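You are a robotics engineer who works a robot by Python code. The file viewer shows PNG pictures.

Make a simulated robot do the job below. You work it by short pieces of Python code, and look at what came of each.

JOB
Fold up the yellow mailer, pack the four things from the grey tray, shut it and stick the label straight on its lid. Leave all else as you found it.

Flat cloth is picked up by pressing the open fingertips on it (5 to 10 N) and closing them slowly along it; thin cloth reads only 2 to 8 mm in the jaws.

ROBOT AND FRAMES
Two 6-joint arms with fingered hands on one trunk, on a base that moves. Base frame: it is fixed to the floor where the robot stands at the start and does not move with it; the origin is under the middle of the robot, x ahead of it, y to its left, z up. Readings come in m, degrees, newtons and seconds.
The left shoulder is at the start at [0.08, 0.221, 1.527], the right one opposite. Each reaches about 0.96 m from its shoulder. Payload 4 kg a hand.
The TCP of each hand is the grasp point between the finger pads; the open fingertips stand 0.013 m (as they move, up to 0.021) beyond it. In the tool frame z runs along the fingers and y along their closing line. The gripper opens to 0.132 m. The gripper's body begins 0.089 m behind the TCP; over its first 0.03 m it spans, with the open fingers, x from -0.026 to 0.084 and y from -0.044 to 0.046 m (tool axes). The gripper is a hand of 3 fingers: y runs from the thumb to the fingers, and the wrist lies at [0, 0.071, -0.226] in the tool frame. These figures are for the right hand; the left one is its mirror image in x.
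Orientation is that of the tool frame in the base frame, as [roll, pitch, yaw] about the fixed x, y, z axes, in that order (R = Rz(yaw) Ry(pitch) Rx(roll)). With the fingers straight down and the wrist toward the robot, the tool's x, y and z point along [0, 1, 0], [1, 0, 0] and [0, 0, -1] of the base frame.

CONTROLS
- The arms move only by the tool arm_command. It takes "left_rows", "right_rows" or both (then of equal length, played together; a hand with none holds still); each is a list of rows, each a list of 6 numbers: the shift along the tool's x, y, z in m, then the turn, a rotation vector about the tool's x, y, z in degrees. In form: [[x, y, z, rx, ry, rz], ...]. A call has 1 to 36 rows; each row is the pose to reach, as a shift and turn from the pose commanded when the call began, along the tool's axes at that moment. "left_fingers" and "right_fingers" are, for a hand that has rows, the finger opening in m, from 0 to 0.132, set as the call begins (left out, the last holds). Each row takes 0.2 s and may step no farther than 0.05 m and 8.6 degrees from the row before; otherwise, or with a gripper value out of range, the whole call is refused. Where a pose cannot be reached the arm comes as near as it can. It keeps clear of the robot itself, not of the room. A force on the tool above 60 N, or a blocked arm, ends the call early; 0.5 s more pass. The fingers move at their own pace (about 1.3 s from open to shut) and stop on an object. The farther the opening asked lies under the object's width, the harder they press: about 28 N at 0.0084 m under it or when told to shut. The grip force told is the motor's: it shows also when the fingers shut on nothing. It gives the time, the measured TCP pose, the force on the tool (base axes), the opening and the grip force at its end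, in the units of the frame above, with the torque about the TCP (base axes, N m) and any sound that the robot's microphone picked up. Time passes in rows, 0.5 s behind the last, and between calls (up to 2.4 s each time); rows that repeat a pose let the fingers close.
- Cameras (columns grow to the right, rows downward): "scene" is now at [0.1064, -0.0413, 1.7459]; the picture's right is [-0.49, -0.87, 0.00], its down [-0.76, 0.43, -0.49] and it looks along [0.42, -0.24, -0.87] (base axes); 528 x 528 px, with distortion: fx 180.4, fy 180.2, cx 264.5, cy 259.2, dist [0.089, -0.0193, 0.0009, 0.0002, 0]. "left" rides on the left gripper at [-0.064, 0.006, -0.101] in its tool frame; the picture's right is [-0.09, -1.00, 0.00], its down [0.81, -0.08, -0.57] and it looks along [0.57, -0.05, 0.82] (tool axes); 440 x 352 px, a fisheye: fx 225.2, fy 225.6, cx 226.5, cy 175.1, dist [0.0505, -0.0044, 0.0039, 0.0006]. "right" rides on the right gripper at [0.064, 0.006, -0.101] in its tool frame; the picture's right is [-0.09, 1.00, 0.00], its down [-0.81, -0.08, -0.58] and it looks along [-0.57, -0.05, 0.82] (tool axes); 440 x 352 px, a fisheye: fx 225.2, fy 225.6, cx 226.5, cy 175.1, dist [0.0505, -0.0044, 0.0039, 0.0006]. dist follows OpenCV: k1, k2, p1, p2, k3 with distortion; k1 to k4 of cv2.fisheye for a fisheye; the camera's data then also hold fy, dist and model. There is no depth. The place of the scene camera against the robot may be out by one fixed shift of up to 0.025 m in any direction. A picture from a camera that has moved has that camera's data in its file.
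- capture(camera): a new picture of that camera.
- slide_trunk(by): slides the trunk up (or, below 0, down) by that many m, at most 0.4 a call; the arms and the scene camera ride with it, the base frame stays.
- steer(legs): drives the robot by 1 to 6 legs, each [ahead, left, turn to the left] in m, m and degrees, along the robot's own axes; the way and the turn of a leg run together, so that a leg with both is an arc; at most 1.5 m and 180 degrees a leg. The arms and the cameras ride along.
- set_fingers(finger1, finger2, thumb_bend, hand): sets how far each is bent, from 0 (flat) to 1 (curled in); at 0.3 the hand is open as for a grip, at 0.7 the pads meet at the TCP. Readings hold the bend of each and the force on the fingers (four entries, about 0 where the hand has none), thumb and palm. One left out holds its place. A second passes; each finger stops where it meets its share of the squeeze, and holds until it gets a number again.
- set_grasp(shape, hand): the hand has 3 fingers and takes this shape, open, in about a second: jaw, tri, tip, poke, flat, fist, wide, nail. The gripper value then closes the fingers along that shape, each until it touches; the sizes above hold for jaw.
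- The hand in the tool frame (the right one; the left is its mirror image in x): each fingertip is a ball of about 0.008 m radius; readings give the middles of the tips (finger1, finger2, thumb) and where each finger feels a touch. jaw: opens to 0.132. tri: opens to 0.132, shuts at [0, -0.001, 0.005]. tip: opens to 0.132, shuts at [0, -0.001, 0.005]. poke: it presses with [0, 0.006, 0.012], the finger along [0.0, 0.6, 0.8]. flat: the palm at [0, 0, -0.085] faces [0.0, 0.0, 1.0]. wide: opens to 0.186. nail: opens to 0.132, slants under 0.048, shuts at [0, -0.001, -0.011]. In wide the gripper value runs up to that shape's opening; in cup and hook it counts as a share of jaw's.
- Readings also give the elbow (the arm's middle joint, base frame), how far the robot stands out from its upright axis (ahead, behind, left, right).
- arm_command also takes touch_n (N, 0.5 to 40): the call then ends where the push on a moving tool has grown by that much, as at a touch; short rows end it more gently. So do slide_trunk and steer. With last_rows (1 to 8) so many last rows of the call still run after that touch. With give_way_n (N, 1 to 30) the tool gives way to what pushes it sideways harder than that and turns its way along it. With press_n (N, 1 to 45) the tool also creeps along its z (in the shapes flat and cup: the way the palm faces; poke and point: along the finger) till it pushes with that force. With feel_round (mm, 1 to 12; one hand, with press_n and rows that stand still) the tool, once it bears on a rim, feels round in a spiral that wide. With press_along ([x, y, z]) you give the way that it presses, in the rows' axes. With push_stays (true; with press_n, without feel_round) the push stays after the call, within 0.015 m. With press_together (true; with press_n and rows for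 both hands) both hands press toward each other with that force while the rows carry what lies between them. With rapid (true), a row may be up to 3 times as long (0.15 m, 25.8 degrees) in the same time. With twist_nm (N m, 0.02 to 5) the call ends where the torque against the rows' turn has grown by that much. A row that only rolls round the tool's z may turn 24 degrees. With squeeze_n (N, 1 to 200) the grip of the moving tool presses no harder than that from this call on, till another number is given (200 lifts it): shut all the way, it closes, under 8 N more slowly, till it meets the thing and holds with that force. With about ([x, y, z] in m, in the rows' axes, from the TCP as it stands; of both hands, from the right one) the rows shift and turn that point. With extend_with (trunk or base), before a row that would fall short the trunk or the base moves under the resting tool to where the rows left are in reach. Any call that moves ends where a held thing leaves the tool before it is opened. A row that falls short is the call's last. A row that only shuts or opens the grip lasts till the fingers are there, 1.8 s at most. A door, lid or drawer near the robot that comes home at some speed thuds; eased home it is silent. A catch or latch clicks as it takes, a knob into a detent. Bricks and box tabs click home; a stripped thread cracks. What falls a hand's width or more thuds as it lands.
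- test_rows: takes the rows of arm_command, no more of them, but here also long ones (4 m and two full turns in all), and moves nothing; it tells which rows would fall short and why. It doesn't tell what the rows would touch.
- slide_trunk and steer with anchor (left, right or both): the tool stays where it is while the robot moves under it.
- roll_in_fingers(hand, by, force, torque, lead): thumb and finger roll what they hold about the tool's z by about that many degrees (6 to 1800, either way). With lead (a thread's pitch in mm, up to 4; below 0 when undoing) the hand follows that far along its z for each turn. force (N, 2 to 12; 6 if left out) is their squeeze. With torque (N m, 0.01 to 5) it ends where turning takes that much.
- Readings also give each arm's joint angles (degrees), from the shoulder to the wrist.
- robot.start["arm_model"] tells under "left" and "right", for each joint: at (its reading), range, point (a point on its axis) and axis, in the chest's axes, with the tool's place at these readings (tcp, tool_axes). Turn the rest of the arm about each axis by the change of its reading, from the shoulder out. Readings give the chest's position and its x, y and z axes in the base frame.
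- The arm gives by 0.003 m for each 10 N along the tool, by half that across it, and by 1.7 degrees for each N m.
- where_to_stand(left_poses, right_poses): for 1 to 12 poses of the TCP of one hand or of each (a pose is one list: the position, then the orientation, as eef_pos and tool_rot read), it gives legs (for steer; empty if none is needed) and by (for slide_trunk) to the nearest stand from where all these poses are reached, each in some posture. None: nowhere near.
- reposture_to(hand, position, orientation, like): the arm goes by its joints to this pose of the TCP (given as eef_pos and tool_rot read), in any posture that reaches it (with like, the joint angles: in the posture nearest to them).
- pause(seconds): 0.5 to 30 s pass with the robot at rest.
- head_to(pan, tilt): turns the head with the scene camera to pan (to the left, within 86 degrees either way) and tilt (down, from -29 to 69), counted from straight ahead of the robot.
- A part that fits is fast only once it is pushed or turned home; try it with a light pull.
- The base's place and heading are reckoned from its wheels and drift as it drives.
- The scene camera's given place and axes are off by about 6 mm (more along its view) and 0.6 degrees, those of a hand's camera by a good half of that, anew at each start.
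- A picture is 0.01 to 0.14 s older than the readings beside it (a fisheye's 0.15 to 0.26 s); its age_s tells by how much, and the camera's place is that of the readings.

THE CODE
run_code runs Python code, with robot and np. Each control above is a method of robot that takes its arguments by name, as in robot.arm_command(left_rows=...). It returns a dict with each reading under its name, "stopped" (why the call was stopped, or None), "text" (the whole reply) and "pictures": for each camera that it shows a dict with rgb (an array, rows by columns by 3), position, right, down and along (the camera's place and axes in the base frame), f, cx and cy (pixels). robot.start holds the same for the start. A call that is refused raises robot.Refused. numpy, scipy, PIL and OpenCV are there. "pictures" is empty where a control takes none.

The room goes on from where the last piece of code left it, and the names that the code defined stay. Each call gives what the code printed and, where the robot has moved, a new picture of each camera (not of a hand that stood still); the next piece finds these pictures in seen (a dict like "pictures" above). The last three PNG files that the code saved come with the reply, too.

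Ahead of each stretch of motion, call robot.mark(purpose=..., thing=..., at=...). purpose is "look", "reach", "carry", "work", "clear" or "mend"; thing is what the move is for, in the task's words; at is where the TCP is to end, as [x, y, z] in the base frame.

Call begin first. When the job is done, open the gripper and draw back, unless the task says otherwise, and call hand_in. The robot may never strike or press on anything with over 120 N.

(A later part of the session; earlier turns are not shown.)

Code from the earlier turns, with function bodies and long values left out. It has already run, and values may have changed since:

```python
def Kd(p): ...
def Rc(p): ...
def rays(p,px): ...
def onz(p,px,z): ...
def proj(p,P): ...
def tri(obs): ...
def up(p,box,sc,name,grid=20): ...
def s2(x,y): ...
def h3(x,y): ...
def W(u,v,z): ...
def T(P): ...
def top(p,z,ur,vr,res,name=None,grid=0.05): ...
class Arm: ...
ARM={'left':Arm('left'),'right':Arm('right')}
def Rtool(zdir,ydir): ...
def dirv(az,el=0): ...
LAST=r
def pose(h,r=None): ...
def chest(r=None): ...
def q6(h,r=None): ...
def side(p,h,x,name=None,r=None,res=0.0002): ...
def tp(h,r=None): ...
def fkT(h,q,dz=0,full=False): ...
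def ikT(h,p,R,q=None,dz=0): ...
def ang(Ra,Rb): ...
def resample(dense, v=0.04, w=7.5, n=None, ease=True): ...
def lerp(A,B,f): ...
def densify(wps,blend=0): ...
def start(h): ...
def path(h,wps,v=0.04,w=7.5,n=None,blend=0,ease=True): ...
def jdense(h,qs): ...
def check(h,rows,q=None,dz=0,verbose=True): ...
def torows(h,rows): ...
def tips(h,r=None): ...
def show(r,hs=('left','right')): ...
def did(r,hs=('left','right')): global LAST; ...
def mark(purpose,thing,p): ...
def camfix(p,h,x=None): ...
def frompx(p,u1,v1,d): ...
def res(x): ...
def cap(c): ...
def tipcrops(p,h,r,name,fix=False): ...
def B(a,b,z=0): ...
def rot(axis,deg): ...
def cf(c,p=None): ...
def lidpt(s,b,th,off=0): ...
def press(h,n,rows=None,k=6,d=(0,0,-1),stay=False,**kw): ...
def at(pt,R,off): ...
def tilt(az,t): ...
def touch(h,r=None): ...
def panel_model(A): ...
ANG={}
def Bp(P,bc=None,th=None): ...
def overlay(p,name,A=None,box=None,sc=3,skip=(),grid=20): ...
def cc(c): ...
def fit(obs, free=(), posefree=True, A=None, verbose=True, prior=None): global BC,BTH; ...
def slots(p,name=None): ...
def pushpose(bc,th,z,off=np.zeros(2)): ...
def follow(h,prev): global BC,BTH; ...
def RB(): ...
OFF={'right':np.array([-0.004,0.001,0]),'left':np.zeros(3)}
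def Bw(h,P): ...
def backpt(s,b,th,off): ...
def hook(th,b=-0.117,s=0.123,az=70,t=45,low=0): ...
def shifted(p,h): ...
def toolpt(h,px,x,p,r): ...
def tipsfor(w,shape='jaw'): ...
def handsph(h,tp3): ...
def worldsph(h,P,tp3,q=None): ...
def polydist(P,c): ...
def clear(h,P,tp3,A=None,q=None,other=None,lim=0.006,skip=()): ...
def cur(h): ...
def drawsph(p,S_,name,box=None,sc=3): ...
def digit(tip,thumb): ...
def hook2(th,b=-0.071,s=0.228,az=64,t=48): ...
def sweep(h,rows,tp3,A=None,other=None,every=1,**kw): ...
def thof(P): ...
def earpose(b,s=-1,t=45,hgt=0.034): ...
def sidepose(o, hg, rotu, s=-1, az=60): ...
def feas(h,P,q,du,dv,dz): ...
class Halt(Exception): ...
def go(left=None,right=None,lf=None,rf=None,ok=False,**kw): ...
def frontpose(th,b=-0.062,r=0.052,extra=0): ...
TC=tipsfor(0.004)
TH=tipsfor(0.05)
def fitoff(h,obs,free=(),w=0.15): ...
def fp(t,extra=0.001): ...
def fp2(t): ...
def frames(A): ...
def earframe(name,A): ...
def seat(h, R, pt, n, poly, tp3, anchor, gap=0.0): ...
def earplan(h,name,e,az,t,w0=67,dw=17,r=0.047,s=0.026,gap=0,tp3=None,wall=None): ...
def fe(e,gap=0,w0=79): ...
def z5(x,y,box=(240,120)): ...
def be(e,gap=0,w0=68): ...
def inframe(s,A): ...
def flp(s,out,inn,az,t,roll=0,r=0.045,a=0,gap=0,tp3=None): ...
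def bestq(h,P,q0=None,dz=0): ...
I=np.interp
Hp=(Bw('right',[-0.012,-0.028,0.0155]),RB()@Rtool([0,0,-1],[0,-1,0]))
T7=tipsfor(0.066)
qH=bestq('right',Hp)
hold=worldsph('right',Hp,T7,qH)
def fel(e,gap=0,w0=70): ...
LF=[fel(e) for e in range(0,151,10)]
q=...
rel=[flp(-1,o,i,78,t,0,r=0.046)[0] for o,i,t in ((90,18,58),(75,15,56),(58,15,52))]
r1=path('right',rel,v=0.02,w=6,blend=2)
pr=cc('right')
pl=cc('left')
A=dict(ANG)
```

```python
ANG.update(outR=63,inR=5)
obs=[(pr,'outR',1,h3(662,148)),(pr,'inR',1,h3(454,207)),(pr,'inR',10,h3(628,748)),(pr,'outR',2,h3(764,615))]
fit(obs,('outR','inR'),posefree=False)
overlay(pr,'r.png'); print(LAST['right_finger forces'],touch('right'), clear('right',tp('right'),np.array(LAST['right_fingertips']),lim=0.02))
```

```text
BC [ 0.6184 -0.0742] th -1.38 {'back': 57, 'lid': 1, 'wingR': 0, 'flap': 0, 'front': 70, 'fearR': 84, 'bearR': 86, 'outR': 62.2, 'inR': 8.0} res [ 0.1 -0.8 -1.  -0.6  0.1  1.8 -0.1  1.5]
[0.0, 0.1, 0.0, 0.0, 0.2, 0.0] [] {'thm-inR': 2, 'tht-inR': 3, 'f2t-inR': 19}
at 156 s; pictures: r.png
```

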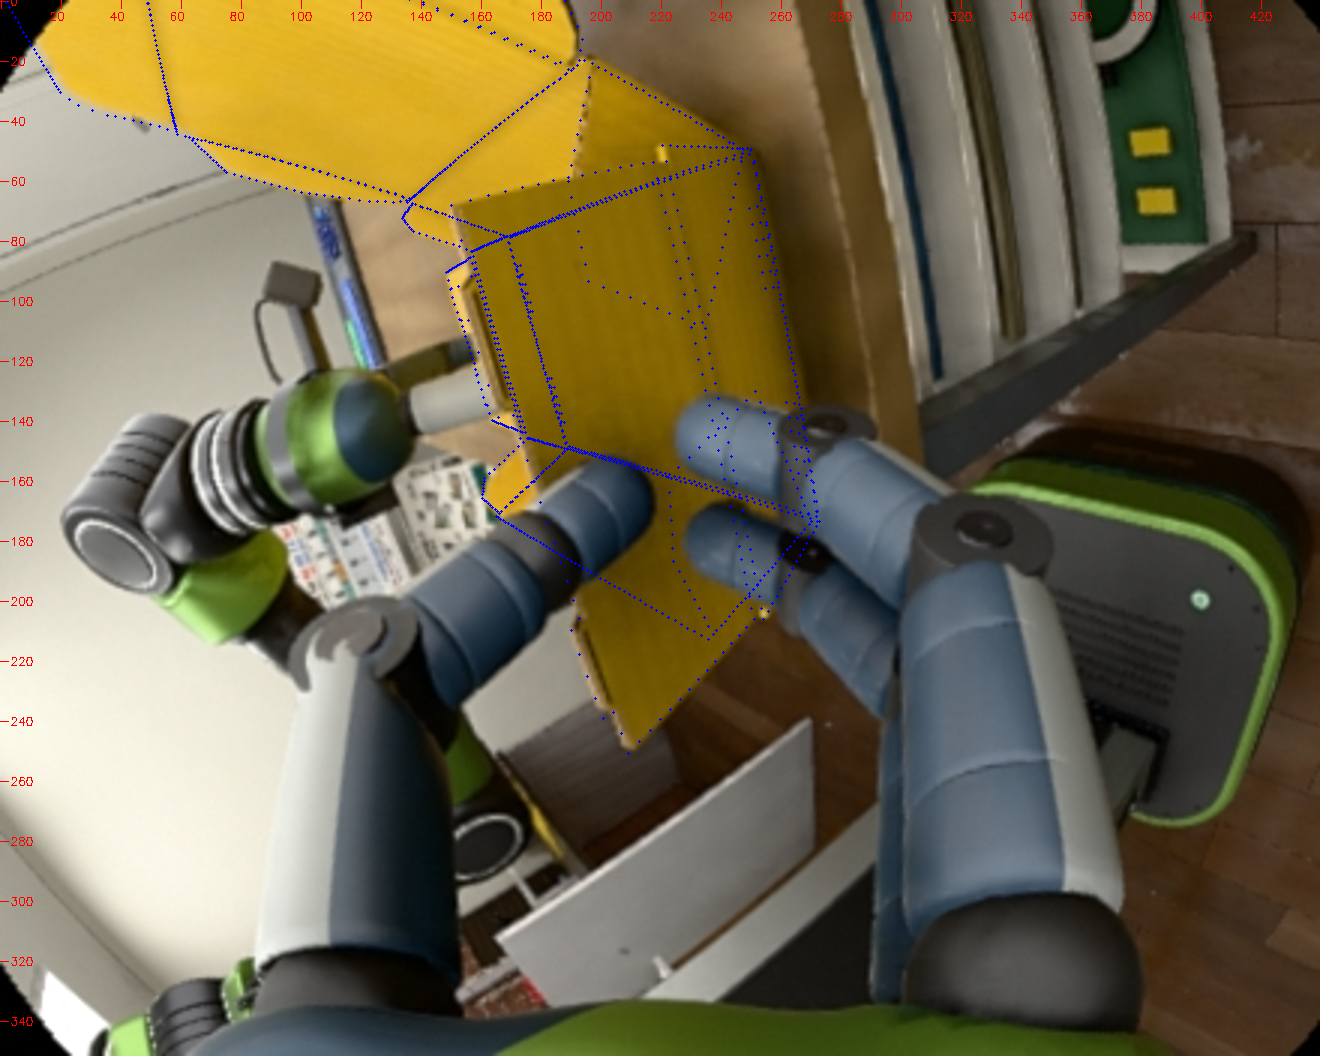

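```python
ANG.update(outR=58)
Hup=(Hp[0]+[0,0,0.005],Hp[1]); R0=tp('right')[1]
wr=[(np.array([0.614,-0.278,0.935]),lerp((0*Hp[0],R0),Hp,0.15)[1]),(np.array([0.612,-0.255,0.962]),lerp((0*Hp[0],R0),Hp,0.4)[1]),(np.array([0.608,-0.14,0.945]),lerp((0*Hp[0],R0),Hp,0.9)[1]),(Hp[0]+[0,0,0.06],Hp[1]),Hup]
rr=path('right',wr,v=0.026,w=6,blend=4); print(len(rr))
E0=fel(0,gap=0.006)[0]; pL,RL=tp('left')
wl=[(pL+[0,0,0.012],RL),(pL+[-0.008,0.012,0.07],RL),(np.array([0.565,0.06,0.905]),lerp((pL,RL),E0,0.4)[1]),(np.array([0.505,0.095,0.885]),lerp((pL,RL),E0,0.8)[1]),(E0[0]+[-0.008,0.004,0.015],E0[1]),E0]
rl=path('left',wl,n=len(rr),blend=4,v=0.026,w=6)
Ql=check('left',rl)[2]; oth=[worldsph('left',P,TH,q) for P,q in zip(rl,Ql)]
sweep('right',rr,T7,other=oth); sweep('left',rl,TH);
print(max(np.linalg.norm(a[0]-b[0]) for a,b in zip(rl[:-1],rl[1:])),max(ang(a[1],b[1]) for a,b in zip(rl[:-1],rl[1:])))
```

```text
15
left rows 15 err 0.0000 margin 9 jump 7 q end [ 23. -24. 114.  90. -65.  91.]
right rows 15 err 0.0000 margin 5 jump 6 q end [-16.  18.  93.  38. -96. 115.]
left rows 15 err 0.0000 margin 9 jump 7 q end [ 23. -24. 114.  90. -65.  91.]
    13 {'thm-fearL': 3, 'tht-fearL': -1, 'f2t-table': 4}
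    14 {'thm-fearL': -7, 'tht-fearL': -6, 'f2m-table': -3, 'f2t-table': -6}
0.027511018004903215 6.34878437663611
at 156 s; pictures: none, as the robot has not moved
```

```python
mark('clear','base of the mailer',pL+[0,0,0.014])
go(left=[(pL+[0,0,0.006],RL),(pL+[0,0,0.014],RL)],ok=True)
rl=path('left',wl[1:],n=len(rr),blend=4,v=0.026,w=6); rr=path('right',wr,n=len(rl),v=0.026,w=6,blend=4)
mark('reach','base and front left ear of the mailer',Hup[0])
go(left=rl,right=rr,lf=0.004,rf=0.066)
```

```text
t 157.0 stopped: None
  > left joints allow a turn about the tool's z of: [20.0, -60.0]
  left p [ 0.6216 -0.0222  0.8265] z [ 0. -0. -1.] y [ 0.01  1.   -0.  ] F [ 0.2 -0.2 -0.6] w 0.0509 ff [0.1, 0.0, 0.0, 0.1, 0.0, 0.1] q [-10.  17.  94.  40. -99. 112.]
     tips [[0.6336, 0.0123, 0.8219], [0.6107, 0.0112, 0.822], [0.6211, -0.0569, 0.8229]]
t 161.0 stopped: None
  > left hand out of reach, approached as far as the arm can: row 14 (row 14: the arm would meet the robot's body; short by 0.023 m and 5.0 degrees)
  > left joints allow a turn about the tool's z of: [70.0, 0.0]
  > right joints allow a turn about the tool's z of: [60.0, -30.0]
  left p [0.5068 0.0891 0.8577] z [ 0.5  -0.51 -0.7 ] y [-0.46  0.52 -0.72] F [-0.8  0.9 -0.6] w 0.0032 ff [0.0, 0.0, 0.0, 0.1, 0.0, 0.0] q [ 25. -24. 122.  83. -71.  99.]
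     tips [[0.514, 0.0991, 0.8478], [0.496, 0.0836, 0.8472], [0.5144, 0.0811, 0.8625]]
  right p [ 0.6033 -0.1033  0.8339] z [ 0.  0. -1.] y [-0.02 -1.   -0.  ] F [ 0.  -0.4  1. ] w 0.0654 ff [0.0, 0.0, 0.0, 0.1, 0.1, 0.1] q [-16.  17.  95.  39. -98. 116.]
     tips [[0.6144, -0.1435, 0.8289], [0.5914, -0.1438, 0.8285], [0.6038, -0.0611, 0.8299]]
at 161 s; pictures: scene, right, left
```

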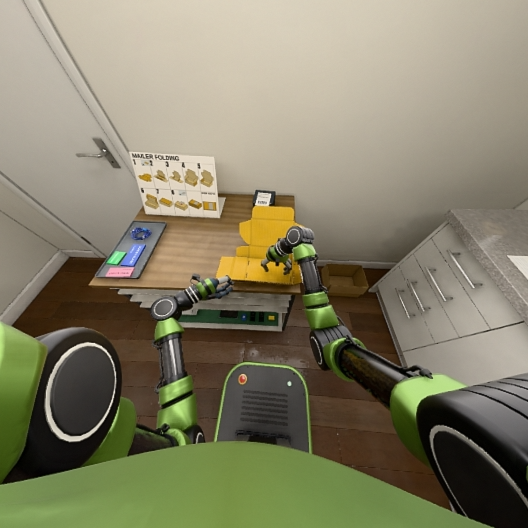

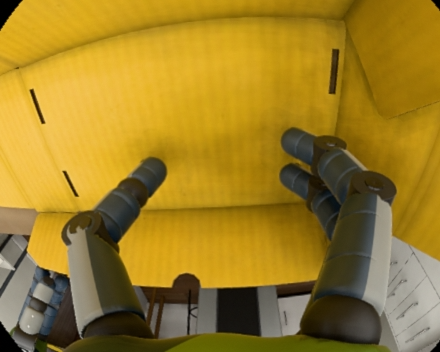

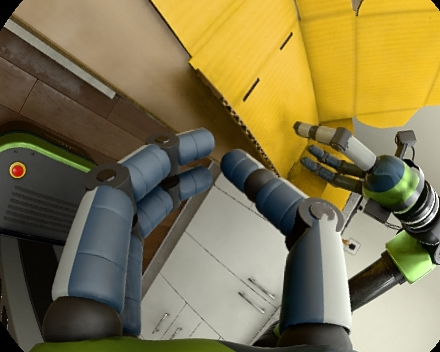

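```python
pr=cc('right'); pl=cc('left')
overlay(pr,'r.png'); overlay(pl,'l.png'); o1=slots(pr); o2=slots(pl)
```

```text
slotL1 [0.6529 0.0321 0.802 ] 57
slotR1 [ 0.6437 -0.1752  0.802 ] 56
slotL-1 [0.5814 0.0354 0.802 ] 57
slotL1 [0.6569 0.0293 0.802 ] 55
slotL-1 [0.5872 0.0325 0.802 ] 56
at 161 s; pictures: r.png, l.png
```

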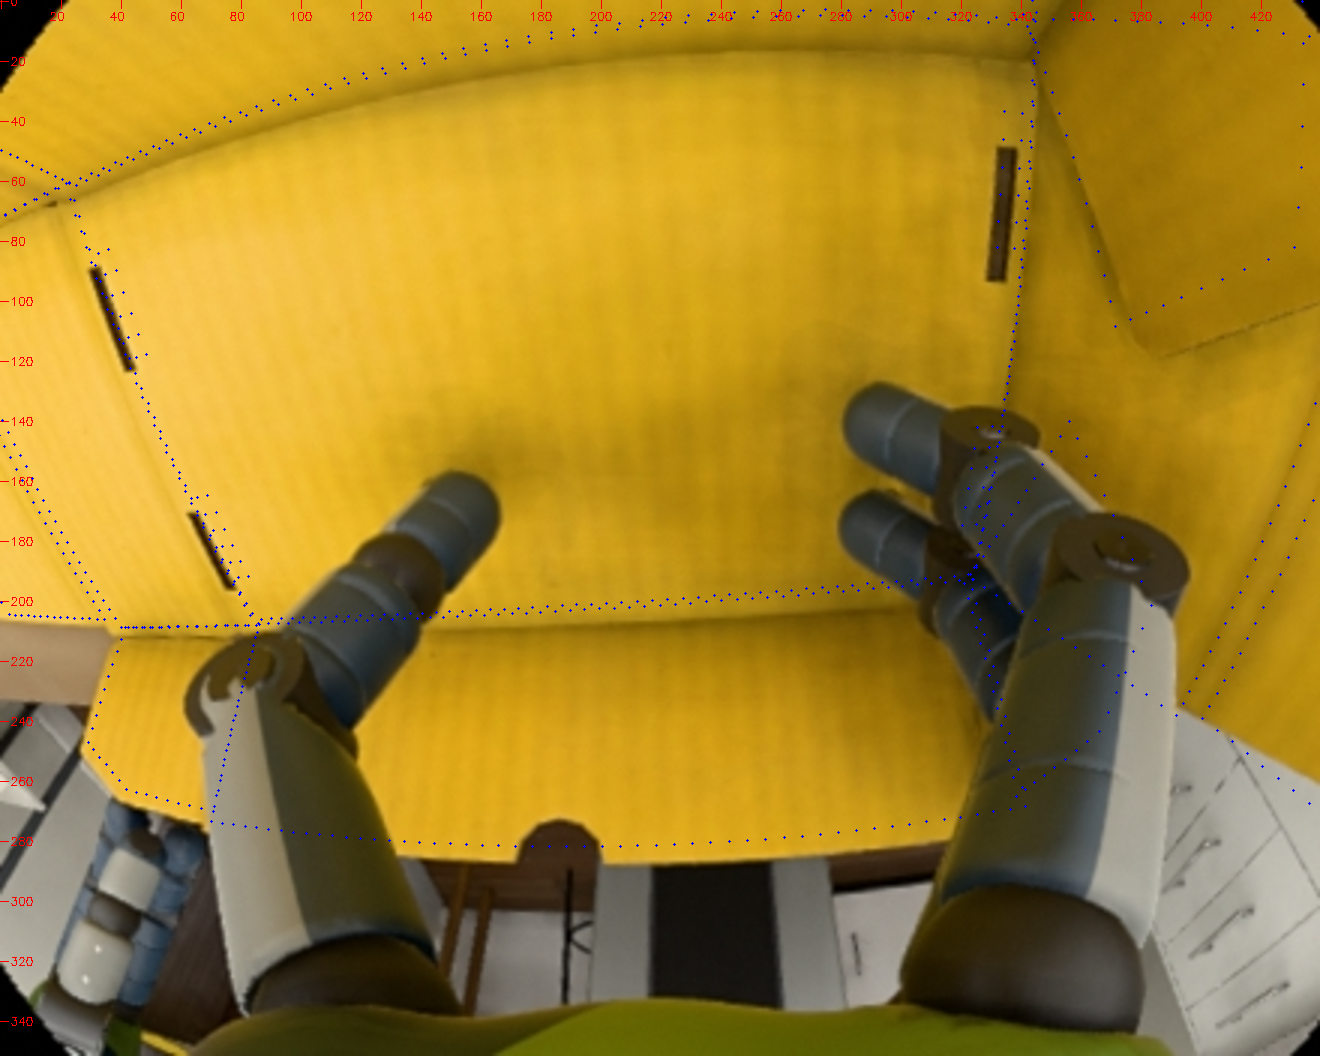

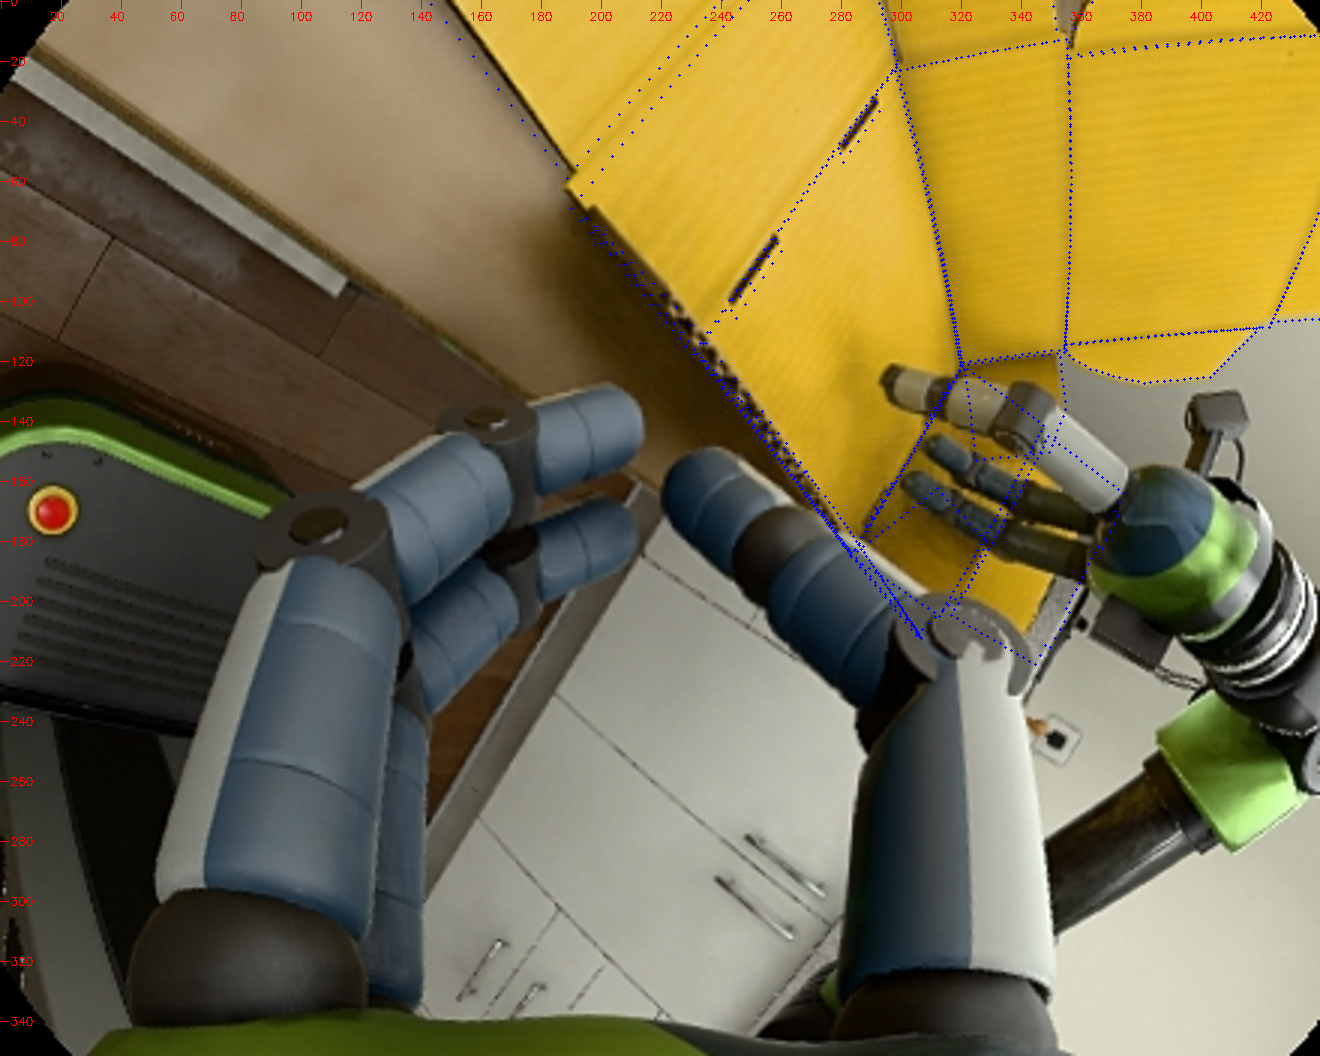

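```python
BTH=np.radians(-2.55)
fit(o2+[(pl,'outL',2,h3(567,185)),(pl,'back',0,h3(898,70)),(pl,'back',1,h3(961,365)),(pl,'back',2,h3(1066,345))],('back',))
fitoff('right',o1+[(pr,'base',1,h3(1036,60)),(pr,'base',0,h3(55,203))])
def fel(e,gap=0,w0=70):
    wall=w0+15*np.cos(np.radians(e))*min(1,e/15)
    return earplan('left','fearL',e,-I(e,[0,60,135],[62,68,82]),50,wall=wall,gap=gap,s=I(e,[0,30],[0.029,0.025]),r=0.048)
Hp=(Bw('right',[-0.010,-0.028,0.0155]),RB()@Rtool([0,0,-1],[0,-1,0])); hold=worldsph('right',Hp,T7,qH)
q=None; LF=[fel(e) for e in range(0,151,10)]
for l in LF[::3]:
    q=bestq('left',l[0],q); print(l[1]['fearL'],l[0][0].round(4),round(l[1]['front']),l[2],q.round(),round(ARM['left'].margin(q)),clear('left',l[0],TC,l[1],q,other=hold,lim=0.005))
E0=fel(0,gap=0.005)[0]
rl=path('left',[(E0[0]+[-0.008,0.002,0.012],lerp(tp('left'),E0,0.7)[1]),E0],v=0.02,w=6,blend=2); sweep('left',rl,TC)
def test(left=None,right=None):
    a={}
    if left: a['left_rows']=torows('left',left)
    if right: a['right_rows']=torows('right',right)
    r=robot.test_rows(**a); print(r['text'][:700])
test(left=rl+[l[0] for l in LF]); print(Hp[0],tp('right')[0])
```

```text
BC [ 0.6184 -0.0711] th -2.37 {'back': 52.4, 'lid': 1, 'wingR': 0, 'flap': 0, 'front': 70, 'fearR': 84, 'bearR': 86, 'outR': 58, 'inR': 8.0} res [ 0.4 -0.2  0.5 -0.   0.4  0.7 -0.6 -1.8 -0.6  0.5 -1.5  0.4]
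right OFF [-0.005   0.0001  0.0031] {'back': 52.4, 'lid': 1, 'wingR': 0, 'flap': 0, 'front': 70, 'fearR': 84, 'bearR': 86, 'outR': 58, 'inR': 8.0} res [ 0.   1.   0.3  0.2  0.4  0.8 -1.  -1.6  1.4 -0.3]
0 [0.5261 0.0867 0.8281] 70 thm [ 27. -11. 105.  90. -90.  94.] 25 {'thm-fearL': 1}
30 [0.5625 0.0874 0.8342] 83 thm [ 25.  -4.  99.  90. -90.  95.] 25 {'thm-fearL': 1, 'tht-fearL': 1}
60 [0.582  0.0767 0.8396] 78 thm [ 22.  -0.  96.  90. -91.  96.] 24 {'thm-fearL': 1, 'tht-fearL': 1}
90 [0.5915 0.0533 0.848 ] 70 tht [ 18.   3.  93.  90. -92.  97.] 23 {'thm-fearL': 2, 'tht-fearL': 1}
120 [0.5853 0.0247 0.8527] 62 f1t [ 14.   5.  92.  90. -94.  97.] 21 {'f1m-fearL': 5, 'thm-fearL': 4, 'f1t-fearL': 1, 'tht-fearL': 2}
150 [0.5732 0.0049 0.851 ] 57 f1t [ 12.   4.  93.  90. -95.  97.] 20 {'f1m-fearL': 2, 'f1t-fearL': 1, 'OTHER thm-thm': 30}
left rows 4 err 0.0000 margin 25 jump 7 q end [ 28. -11. 105.  90. -90.  94.]
    3 {'f2m-table': 5}
every row is in reach
left fingertips at the last pose, as now bent (base frame): [[0.553, -0.189, 0.841], [0.53, -0.184, 0.841], [0.538, -0.199, 0.858]]
[ 0.6022 -0.0985  0.8206] [ 0.6033 -0.1033  0.8339]
at 161 s; pictures: scene
```

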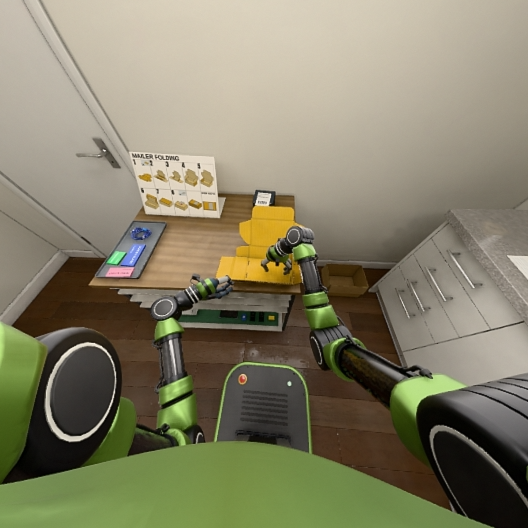

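```python
mark('reach','base and front left ear of the mailer',Hp[0])
rr=path('right',[(Hp[0]+[0,0,0.001],Hp[1])],n=len(rl))
go(left=rl,right=rr)
mark('work','base of the mailer',Hp[0]); press('right',25,k=4,stay=True)
```

```text
t 162.4 stopped: None
  > left joints allow a turn about the tool's z of: [40.0, -70.0]
  > right joints allow a turn about the tool's z of: [50.0, -30.0]
  left p [0.5214 0.0857 0.8248] z [ 0.34 -0.69 -0.64] y [-0.28  0.58 -0.77] F [ 0.2  0.1 -0.4] w 0.0032 ff [0.0, 0.1, 0.0, 0.1, 0.1, 0.0] q [ 28. -12. 105.  90. -90.  93.]
     tips [[0.5314, 0.0923, 0.8145], [0.5096, 0.0828, 0.8143], [0.5262, 0.0763, 0.8305]]
  right p [ 0.6022 -0.0975  0.821 ] z [-0.   -0.01 -1.  ] y [-0.04 -1.    0.01] F [ 0.5 -0.8 -0.4] w 0.0654 ff [0.0, 0.1, 0.0, 0.1, 0.0, 0.1] q [-17.  17.  94.  38. -95. 116.]
     tips [[0.6125, -0.138, 0.8164], [0.5895, -0.1379, 0.816], [0.6035, -0.0554, 0.8166]]
t 163.3 stopped: None
  > right joints allow a turn about the tool's z of: [50.0, -40.0]
  right p [ 0.6028 -0.0968  0.8167] z [ 0.01 -0.   -1.  ] y [-0.04 -1.    0.  ] F [-2.8 -1.5 23.4] w 0.0651 ff [5.4, 6.6, 0.1, 0.0, 11.6, 0.1] q [-17.  17.  93.  38. -94. 115.]
     tips [[0.6132, -0.1383, 0.812], [0.5891, -0.137, 0.8111], [0.6041, -0.0546, 0.8126]]
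at 163 s; pictures: scene, right, left
```

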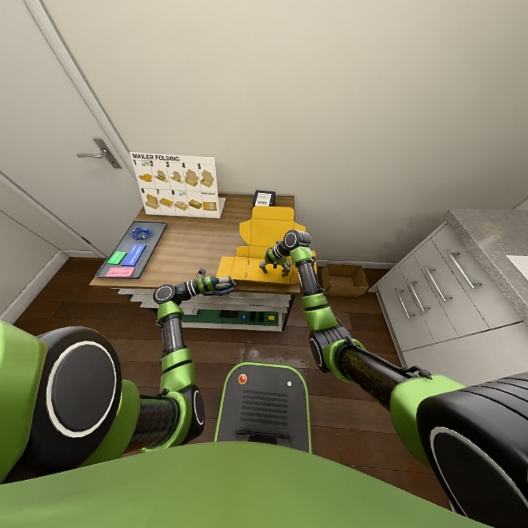

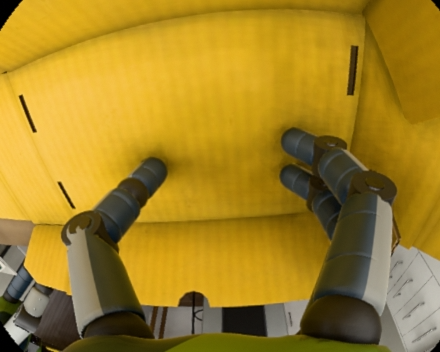

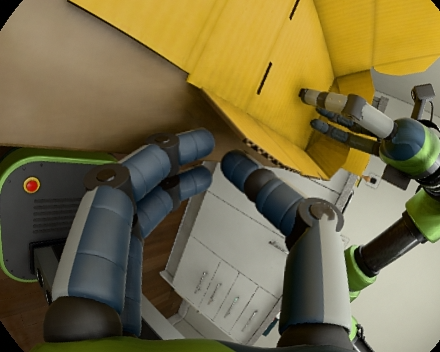

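```python
mark('work','front left ear of the mailer',LF[-1][0][0])
r_=path('left',[l[0] for l in LF],v=0.010,w=5,blend=1); print(len(r_)); go(left=r_)
```

```text
16
t 167.7 stopped: None
  > left joints allow a turn about the tool's z of: [30.0, -70.0]
  left p [0.5726 0.0064 0.8523] z [ 0.08 -0.77 -0.64] y [-0.06  0.64 -0.77] F [0.7 0.7 0.6] w 0.0026 ff [0.0, 0.7, 0.1, 0.0, 0.0, 0.0] q [ 12.   4.  93.  91. -95.  97.]
     tips [[0.5841, 0.0092, 0.842], [0.5605, 0.0067, 0.8403], [0.5733, -0.0046, 0.8585]]
at 168 s; pictures: scene, left
```

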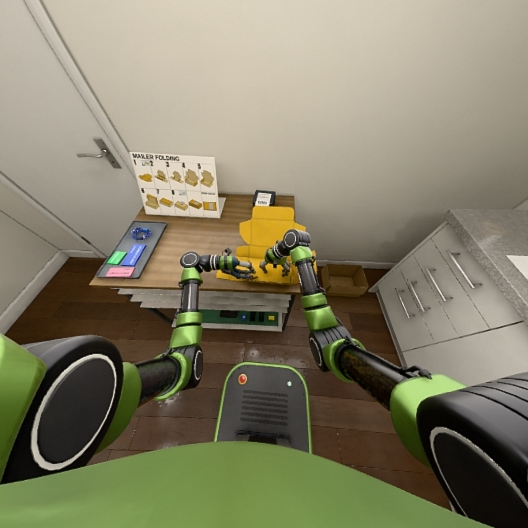

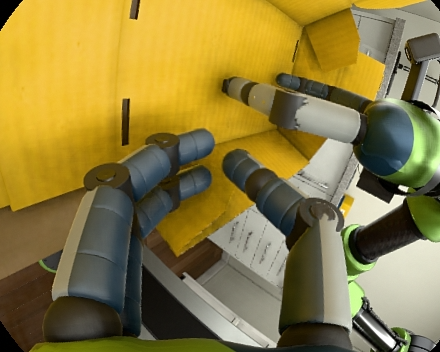

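```python
pr=cc('right'); pl=cc('left')
A=dict(ANG); A.update(fearL=150,front=57)
overlay(shifted(pr,'right'),'r.png',A); overlay(pl,'l.png',A)
```

```text
at 168 s; pictures: r.png, l.png
```

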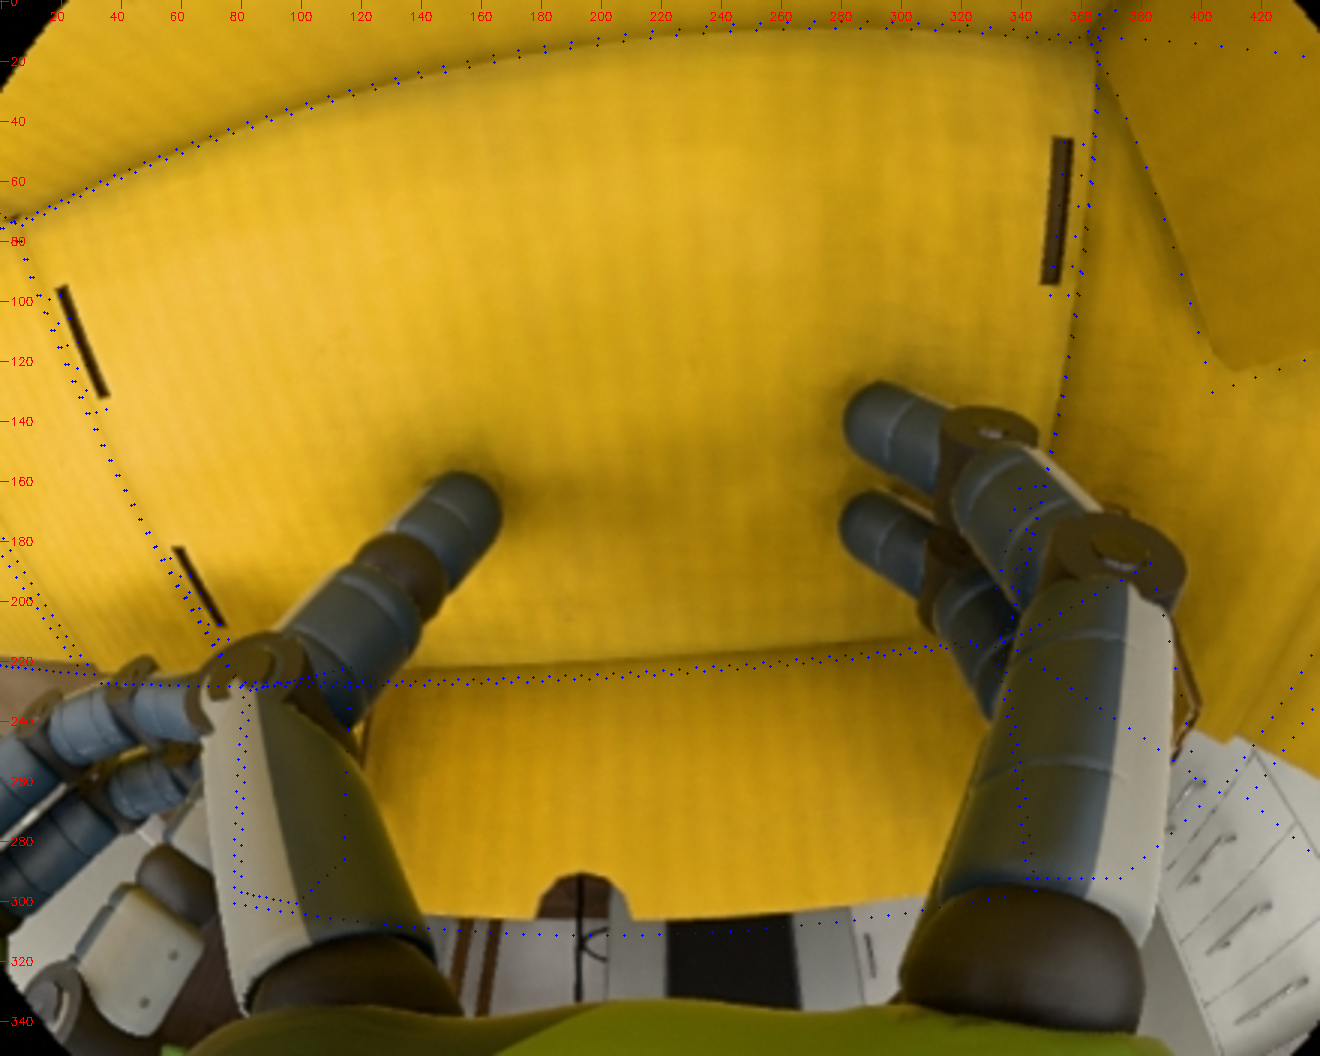

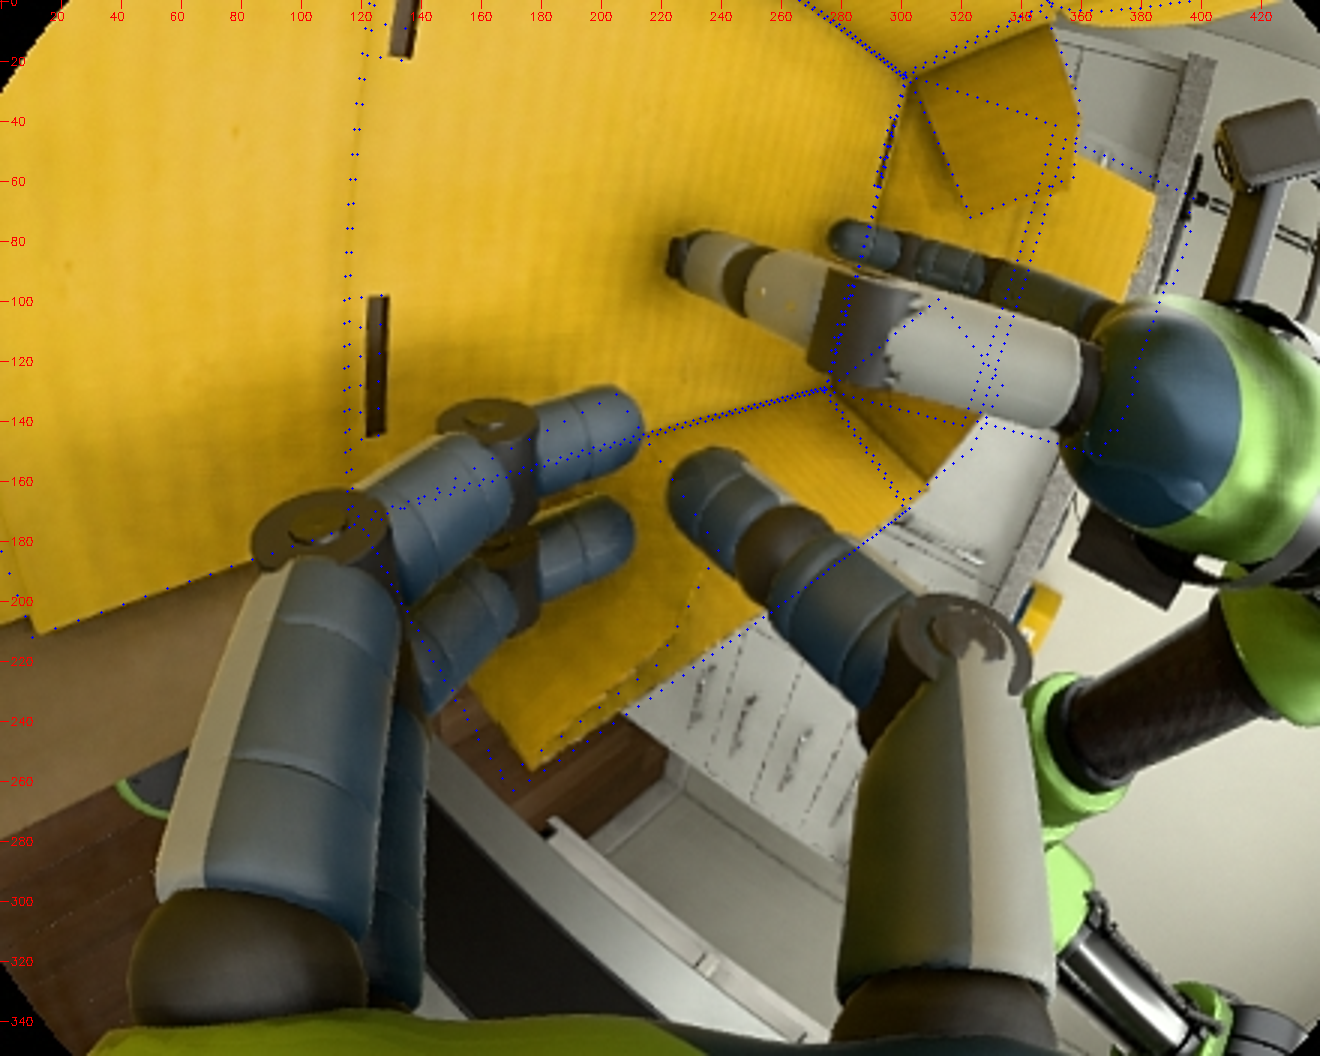

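```python
o2=slots(pl)
ANG.update(fearL=155,front=64)
fit(o2+[(pl,'outL',2,h3(35,634)),(pl,'back',1,h3(910,76)),(pl,'back',2,h3(1051,22)),(pl,'front',1,h3(830,390)),(pl,'front',2,h3(928,483)),(pl,'front',3,h3(528,771)),(pl,'fearL',3,h3(668,645)),(pl,'bearR',1,h3(972,215)),(pl,'outR',1,h3(1080,155))][:8],('back','front','fearL','bearR'),posefree=0.5)
ps=cc('scene'); overlay(ps,'s.png',box=(200,170,340,300),sc=8); overlay(pl,'l.png')
```

```text
slotL-1 [0.5877 0.0304 0.802 ] 56
BC [ 0.6187 -0.0717] th -2.42 {'back': 57.0, 'lid': 1, 'wingR': 0, 'flap': 0, 'front': 67.3, 'fearR': 84, 'bearR': 62.9, 'outR': 58, 'inR': 8.0, 'fearL': 163.9} res [-1.3 -0.3  0.1 -0.  -1.9  0.7  1.9 -1.2 -1.7 -1.2  0.2  3.   2.6  0.1 -0.7 -0.5 -0.5 -0.2]
at 168 s; pictures: s.png, l.png
```

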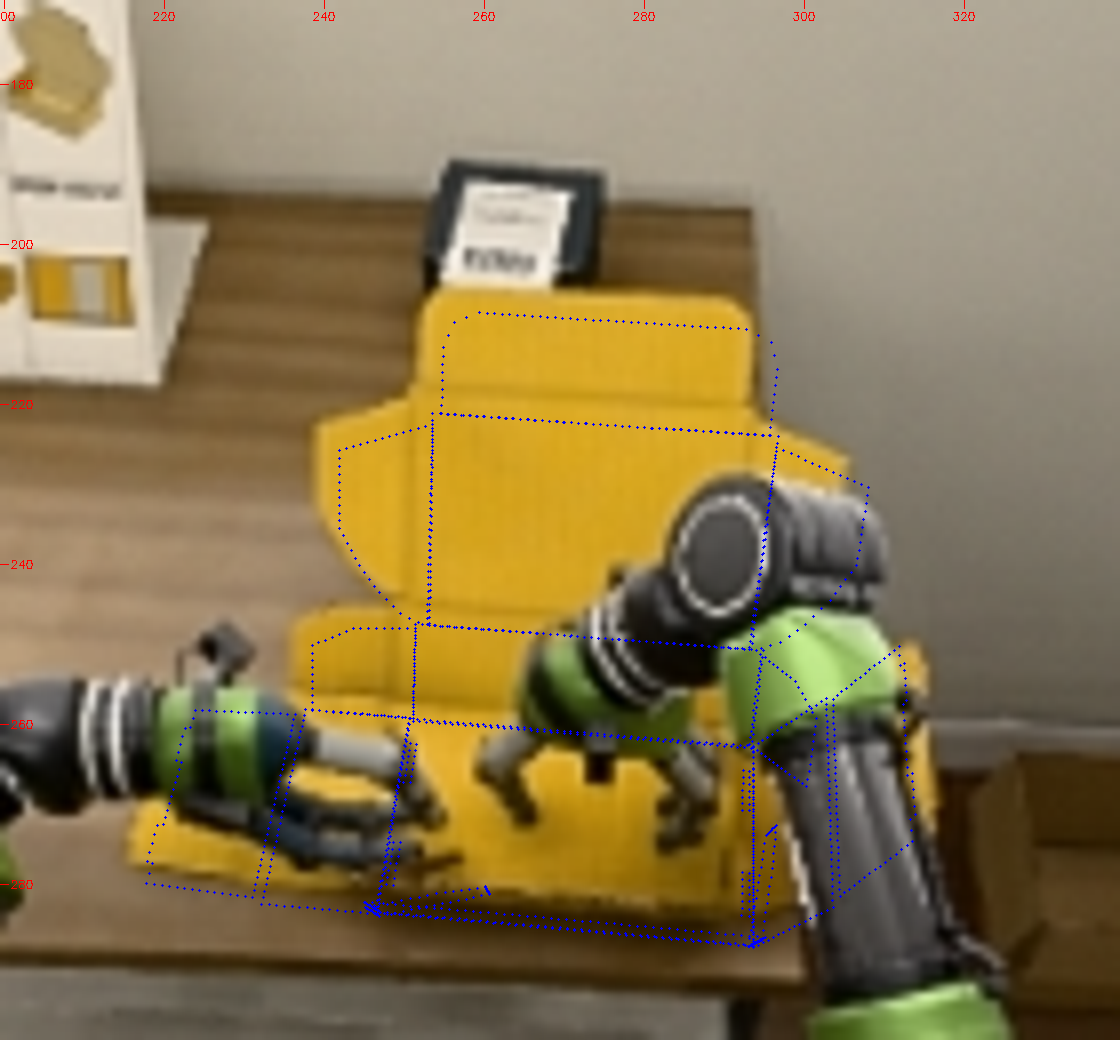

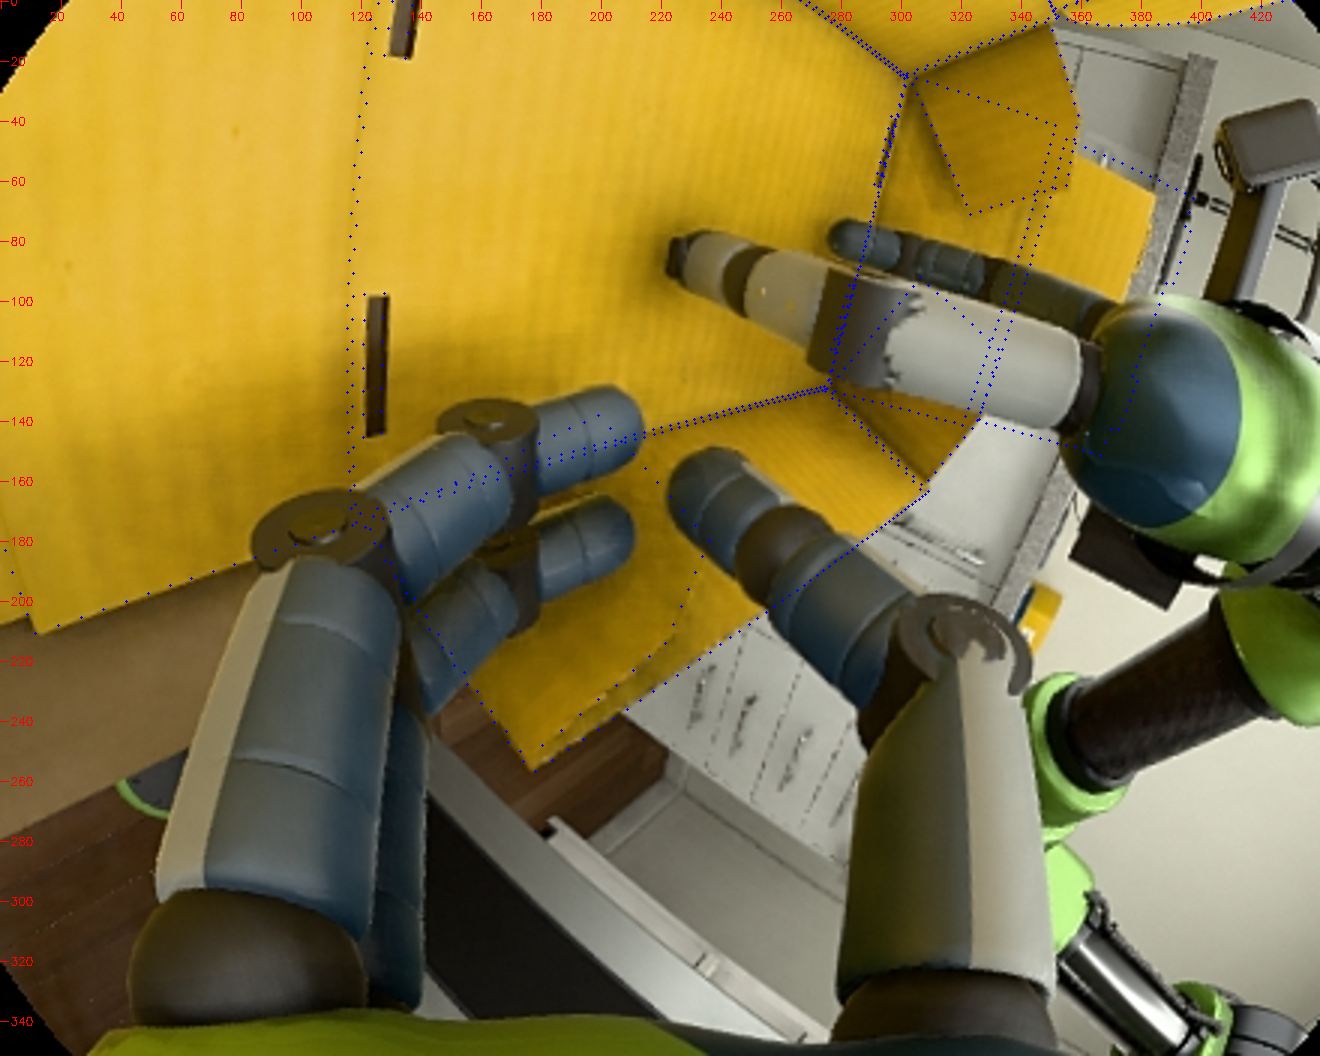

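```python
ANG.update(bearR=84,fearL=88,front=68); OFF['right']=np.array([-0.003,0,0.001])
def bel(e,gap=0,w0=57):
    wall=w0+(17 if e<90 else 8)*np.cos(np.radians(e))*min(1,e/15)
    return earplan('left','bearL',e,-I(e,[0,60,150],[80,80,84]),I(e,[0,40,150],[58,56,52]),wall=wall,gap=gap,s=I(e,[0,30],[0.038,0.026]),r=I(e,[0,20],[0.046,0.048]))
LB=[bel(e) for e in range(0,151,10)]; q=None
for l in LB:
    q=bestq('left',l[0],q); print(l[1]['bearL'],l[0][0].round(4),round(l[1]['back']),l[2],q.round(),round(ARM['left'].margin(q)),clear('left',l[0],TC,l[1],q,other=cur('right'),lim=0.006))
E0=bel(0,gap=0.004)[0]; print(E0[0],clear('left',E0,TC))
```

```text
0 [0.7313 0.0763 0.8282] 57 thm [  17.   39.   30.   95. -100.   70.] 15 {'f1m-bearL': 5, 'thm-bearL': 1, 'f1t-bearL': 6, 'f1m-table': 3, 'f2m-table': 3}
10 [0.7148 0.0804 0.8358] 68 f1m [  18.   33.   43.   95. -100.   77.] 15 {'f1m-bearL': 1, 'thm-bearL': 2, 'f1t-bearL': 1, 'tht-bearL': 6}
20 [0.7025 0.0828 0.8364] 73 f1t [  19.   30.   49.   95. -100.   80.] 15 {'f1m-bearL': 2, 'thm-bearL': 3, 'f1t-bearL': 1, 'tht-bearL': 6}
30 [0.6925 0.082  0.8355] 72 thm [  19.   27.   53.   95. -100.   82.] 15 {'f1m-bearL': 3, 'thm-bearL': 1, 'f1t-bearL': 1, 'tht-bearL': 3}
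40 [0.6853 0.08   0.8384] 70 thm [  19.   25.   57.   95. -100.   84.] 15 {'f1m-bearL': 5, 'thm-bearL': 1, 'f1t-bearL': 3, 'tht-bearL': 2}
50 [0.6792 0.0768 0.8416] 68 thm [  19.   24.   60.   95. -100.   85.] 15 {'thm-bearL': 1, 'f1t-bearL': 5, 'tht-bearL': 2}
60 [0.6738 0.0719 0.8451] 66 thm [ 18.  22.  64.  95. -99.  87.] 16 {'thm-bearL': 1, 'tht-bearL': 2}
70 [0.6698 0.0657 0.8488] 63 thm [ 17.  21.  66.  94. -99.  88.] 16 {'thm-bearL': 1, 'tht-bearL': 1}
80 [0.6671 0.058  0.8525] 60 tht [ 17.  21.  68.  94. -98.  89.] 17 {'thm-bearL': 1, 'tht-bearL': 1}
90 [0.666  0.0495 0.8558] 57 tht [ 16.  20.  69.  94. -98.  90.] 17 {'thm-bearL': 2, 'tht-bearL': 1}
100 [0.6652 0.0399 0.8575] 56 tht [ 15.  20.  70.  94. -97.  91.] 18 {'thm-bearL': 3, 'tht-bearL': 1}
110 [0.666  0.0296 0.8581] 54 tht [ 13.  20.  70.  93. -96.  91.] 19 {'thm-bearL': 3, 'tht-bearL': 1}
120 [0.6684 0.0195 0.8574] 53 tht [ 12.  20.  70.  93. -95.  91.] 20 {'thm-bearL': 3, 'tht-bearL': 1, 'f2t-bearL': 3}
130 [0.6714 0.0112 0.856 ] 52 f2t [ 11.  21.  69.  93. -95.  90.] 20 {'thm-bearL': 5, 'f2m-bearL': 5, 'tht-bearL': 3, 'f2t-bearL': 1}
140 [0.6739 0.0052 0.8547] 51 f2t [ 10.  22.  68.  92. -94.  90.] 21 {'f2m-bearL': 4, 'f2t-bearL': 1}
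150 [ 0.6771 -0.0009  0.8527] 50 f2t [  9.  22.  67.  92. -94.  90.] 21 {'f2m-bearL': 3, 'f2t-bearL': 1}
[0.7359 0.0761 0.8252] {'thm-bearL': 5, 'f1m-table': 0, 'f1p-table': 6, 'f2m-table': 0, 'f2p-table': 6}
at 168 s; pictures: none, as the robot has not moved
```

```python
def bel(e,gap=0,w0=57):
    wall=w0+(17 if e<90 else 8)*np.cos(np.radians(e))*min(1,e/15)
    return earplan('left','bearL',e,-I(e,[0,60,150],[83,80,84]),I(e,[0,40,150],[53,55,52]),wall=wall,gap=gap,s=I(e,[0,30],[0.041,0.026]),r=I(e,[0,20],[0.046,0.048]))
LB=[bel(e) for e in range(0,151,10)]; q=None
for l in LB[:4]:
    q=bestq('left',l[0],q); print(l[1]['bearL'],l[0][0].round(4),round(l[1]['back']),l[2],q.round(),round(ARM['left'].margin(q)),clear('left',l[0],TC,l[1],q,other=cur('right'),lim=0.008))
E0=bel(0,gap=0.003)[0]; print(E0[0],clear('left',E0,TC,lim=0.01))
back=[fel(e,gap=0.001)[0] for e in (135,115,95)]
wps=back+[(np.array([0.60,0.085,0.848]),lerp(back[-1],E0,0.3)[1]),(np.array([0.68,0.128,0.843]),lerp(back[-1],E0,0.8)[1]),(E0[0]+[0.003,0.05,0.006],E0[1]),E0]
rl=path('left',wps,v=0.022,w=7,blend=3); print(len(rl))
sweep('left',rl,TC,other=cur('right'),skip=('fearL',),lim=0.008); test(left=rl+[l[0] for l in LB])
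```

```text
0 [0.7323 0.0759 0.8315] 57 thm [  16.   40.   34.   90. -100.   74.] 15 {'f1m-bearL': 3, 'thm-bearL': 1, 'f1t-bearL': 5, 'tht-bearL': 6}
10 [0.7152 0.08   0.838 ] 68 f1m [  17.   34.   45.   91. -101.   79.] 14 {'f1m-bearL': 1, 'thm-bearL': 1, 'f1t-bearL': 1, 'tht-bearL': 5}
20 [0.7024 0.0824 0.8376] 73 f1t [  18.   30.   50.   92. -101.   81.] 14 {'f1m-bearL': 2, 'thm-bearL': 2, 'f1t-bearL': 1, 'tht-bearL': 5}
30 [0.693  0.0821 0.8354] 72 thm [  18.   28.   53.   93. -101.   82.] 14 {'f1m-bearL': 4, 'thm-bearL': 1, 'f1t-bearL': 2, 'tht-bearL': 4}
[0.7352 0.0757 0.8296] {'thm-wingL': 10, 'f1m-bearL': 7, 'thm-bearL': 4, 'f1t-bearL': 8, 'tht-bearL': 10, 'f1m-table': 7, 'f2m-table': 7}
14
left rows 14 err 0.0000 margin 10 jump 17 q end [  16.   41.   31.   90. -100.   72.]
    12 {'f1m-bearL': 7, 'thm-bearL': 7, 'f1t-bearL': 8}
    13 {'f1m-bearL': 7, 'thm-bearL': 4, 'f1m-table': 7, 'f2m-table': 7}
every row is in reach
left fingertips at the last pose, as now bent (base frame): [[0.649, -0.232, 0.841], [0.626, -0.226, 0.84], [0.634, -0.241, 0.858]]
at 168 s; pictures: scene
```

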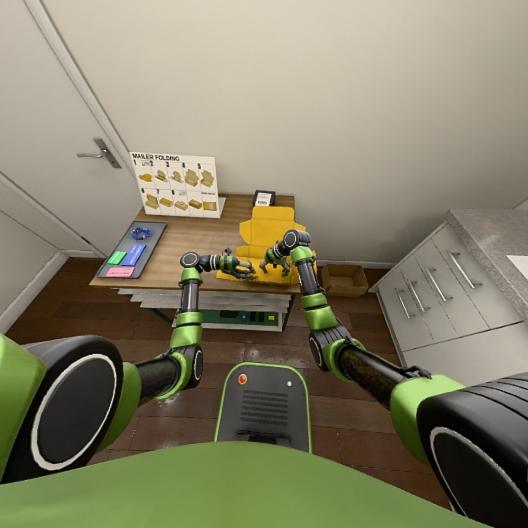

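```python
mark('reach','back left ear of the mailer',E0[0]); go(left=rl)
mark('work','back left ear of the mailer',LB[-1][0][0])
r_=path('left',[l[0] for l in LB],v=0.010,w=5,blend=1); print(len(r_)); go(left=r_)
```

```text
t 171.1 stopped: None
  > left joints allow a turn about the tool's z of: [10.0, -80.0]
  left p [0.7348 0.0738 0.8256] z [ 0.06 -0.8  -0.6 ] y [-0.05  0.6  -0.8 ] F [0.3 0.7 0.4] w 0.0026 ff [0.0, 0.1, 0.0, 0.0, 0.0, 0.1] q [  16.   41.   30.   90. -100.   72.]
     tips [[0.7465, 0.0759, 0.8152], [0.7218, 0.0744, 0.8135], [0.7353, 0.0631, 0.8323]]
17
t 175.0 stopped: None
  > left joints allow a turn about the tool's z of: [30.0, -70.0]
  left p [ 0.6779 -0.0005  0.8563] z [ 0.05 -0.79 -0.61] y [-0.04  0.61 -0.79] F [-1.   0.1 -0.2] w 0.0039 ff [0.8, 0.0, 0.0, 0.1, 0.1, 0.1] q [ 10.  22.  68.  92. -94.  90.]
     tips [[0.6896, 0.0016, 0.846], [0.665, 0.0012, 0.8456], [0.6779, -0.0104, 0.8626]]
at 175 s; pictures: scene, left
```

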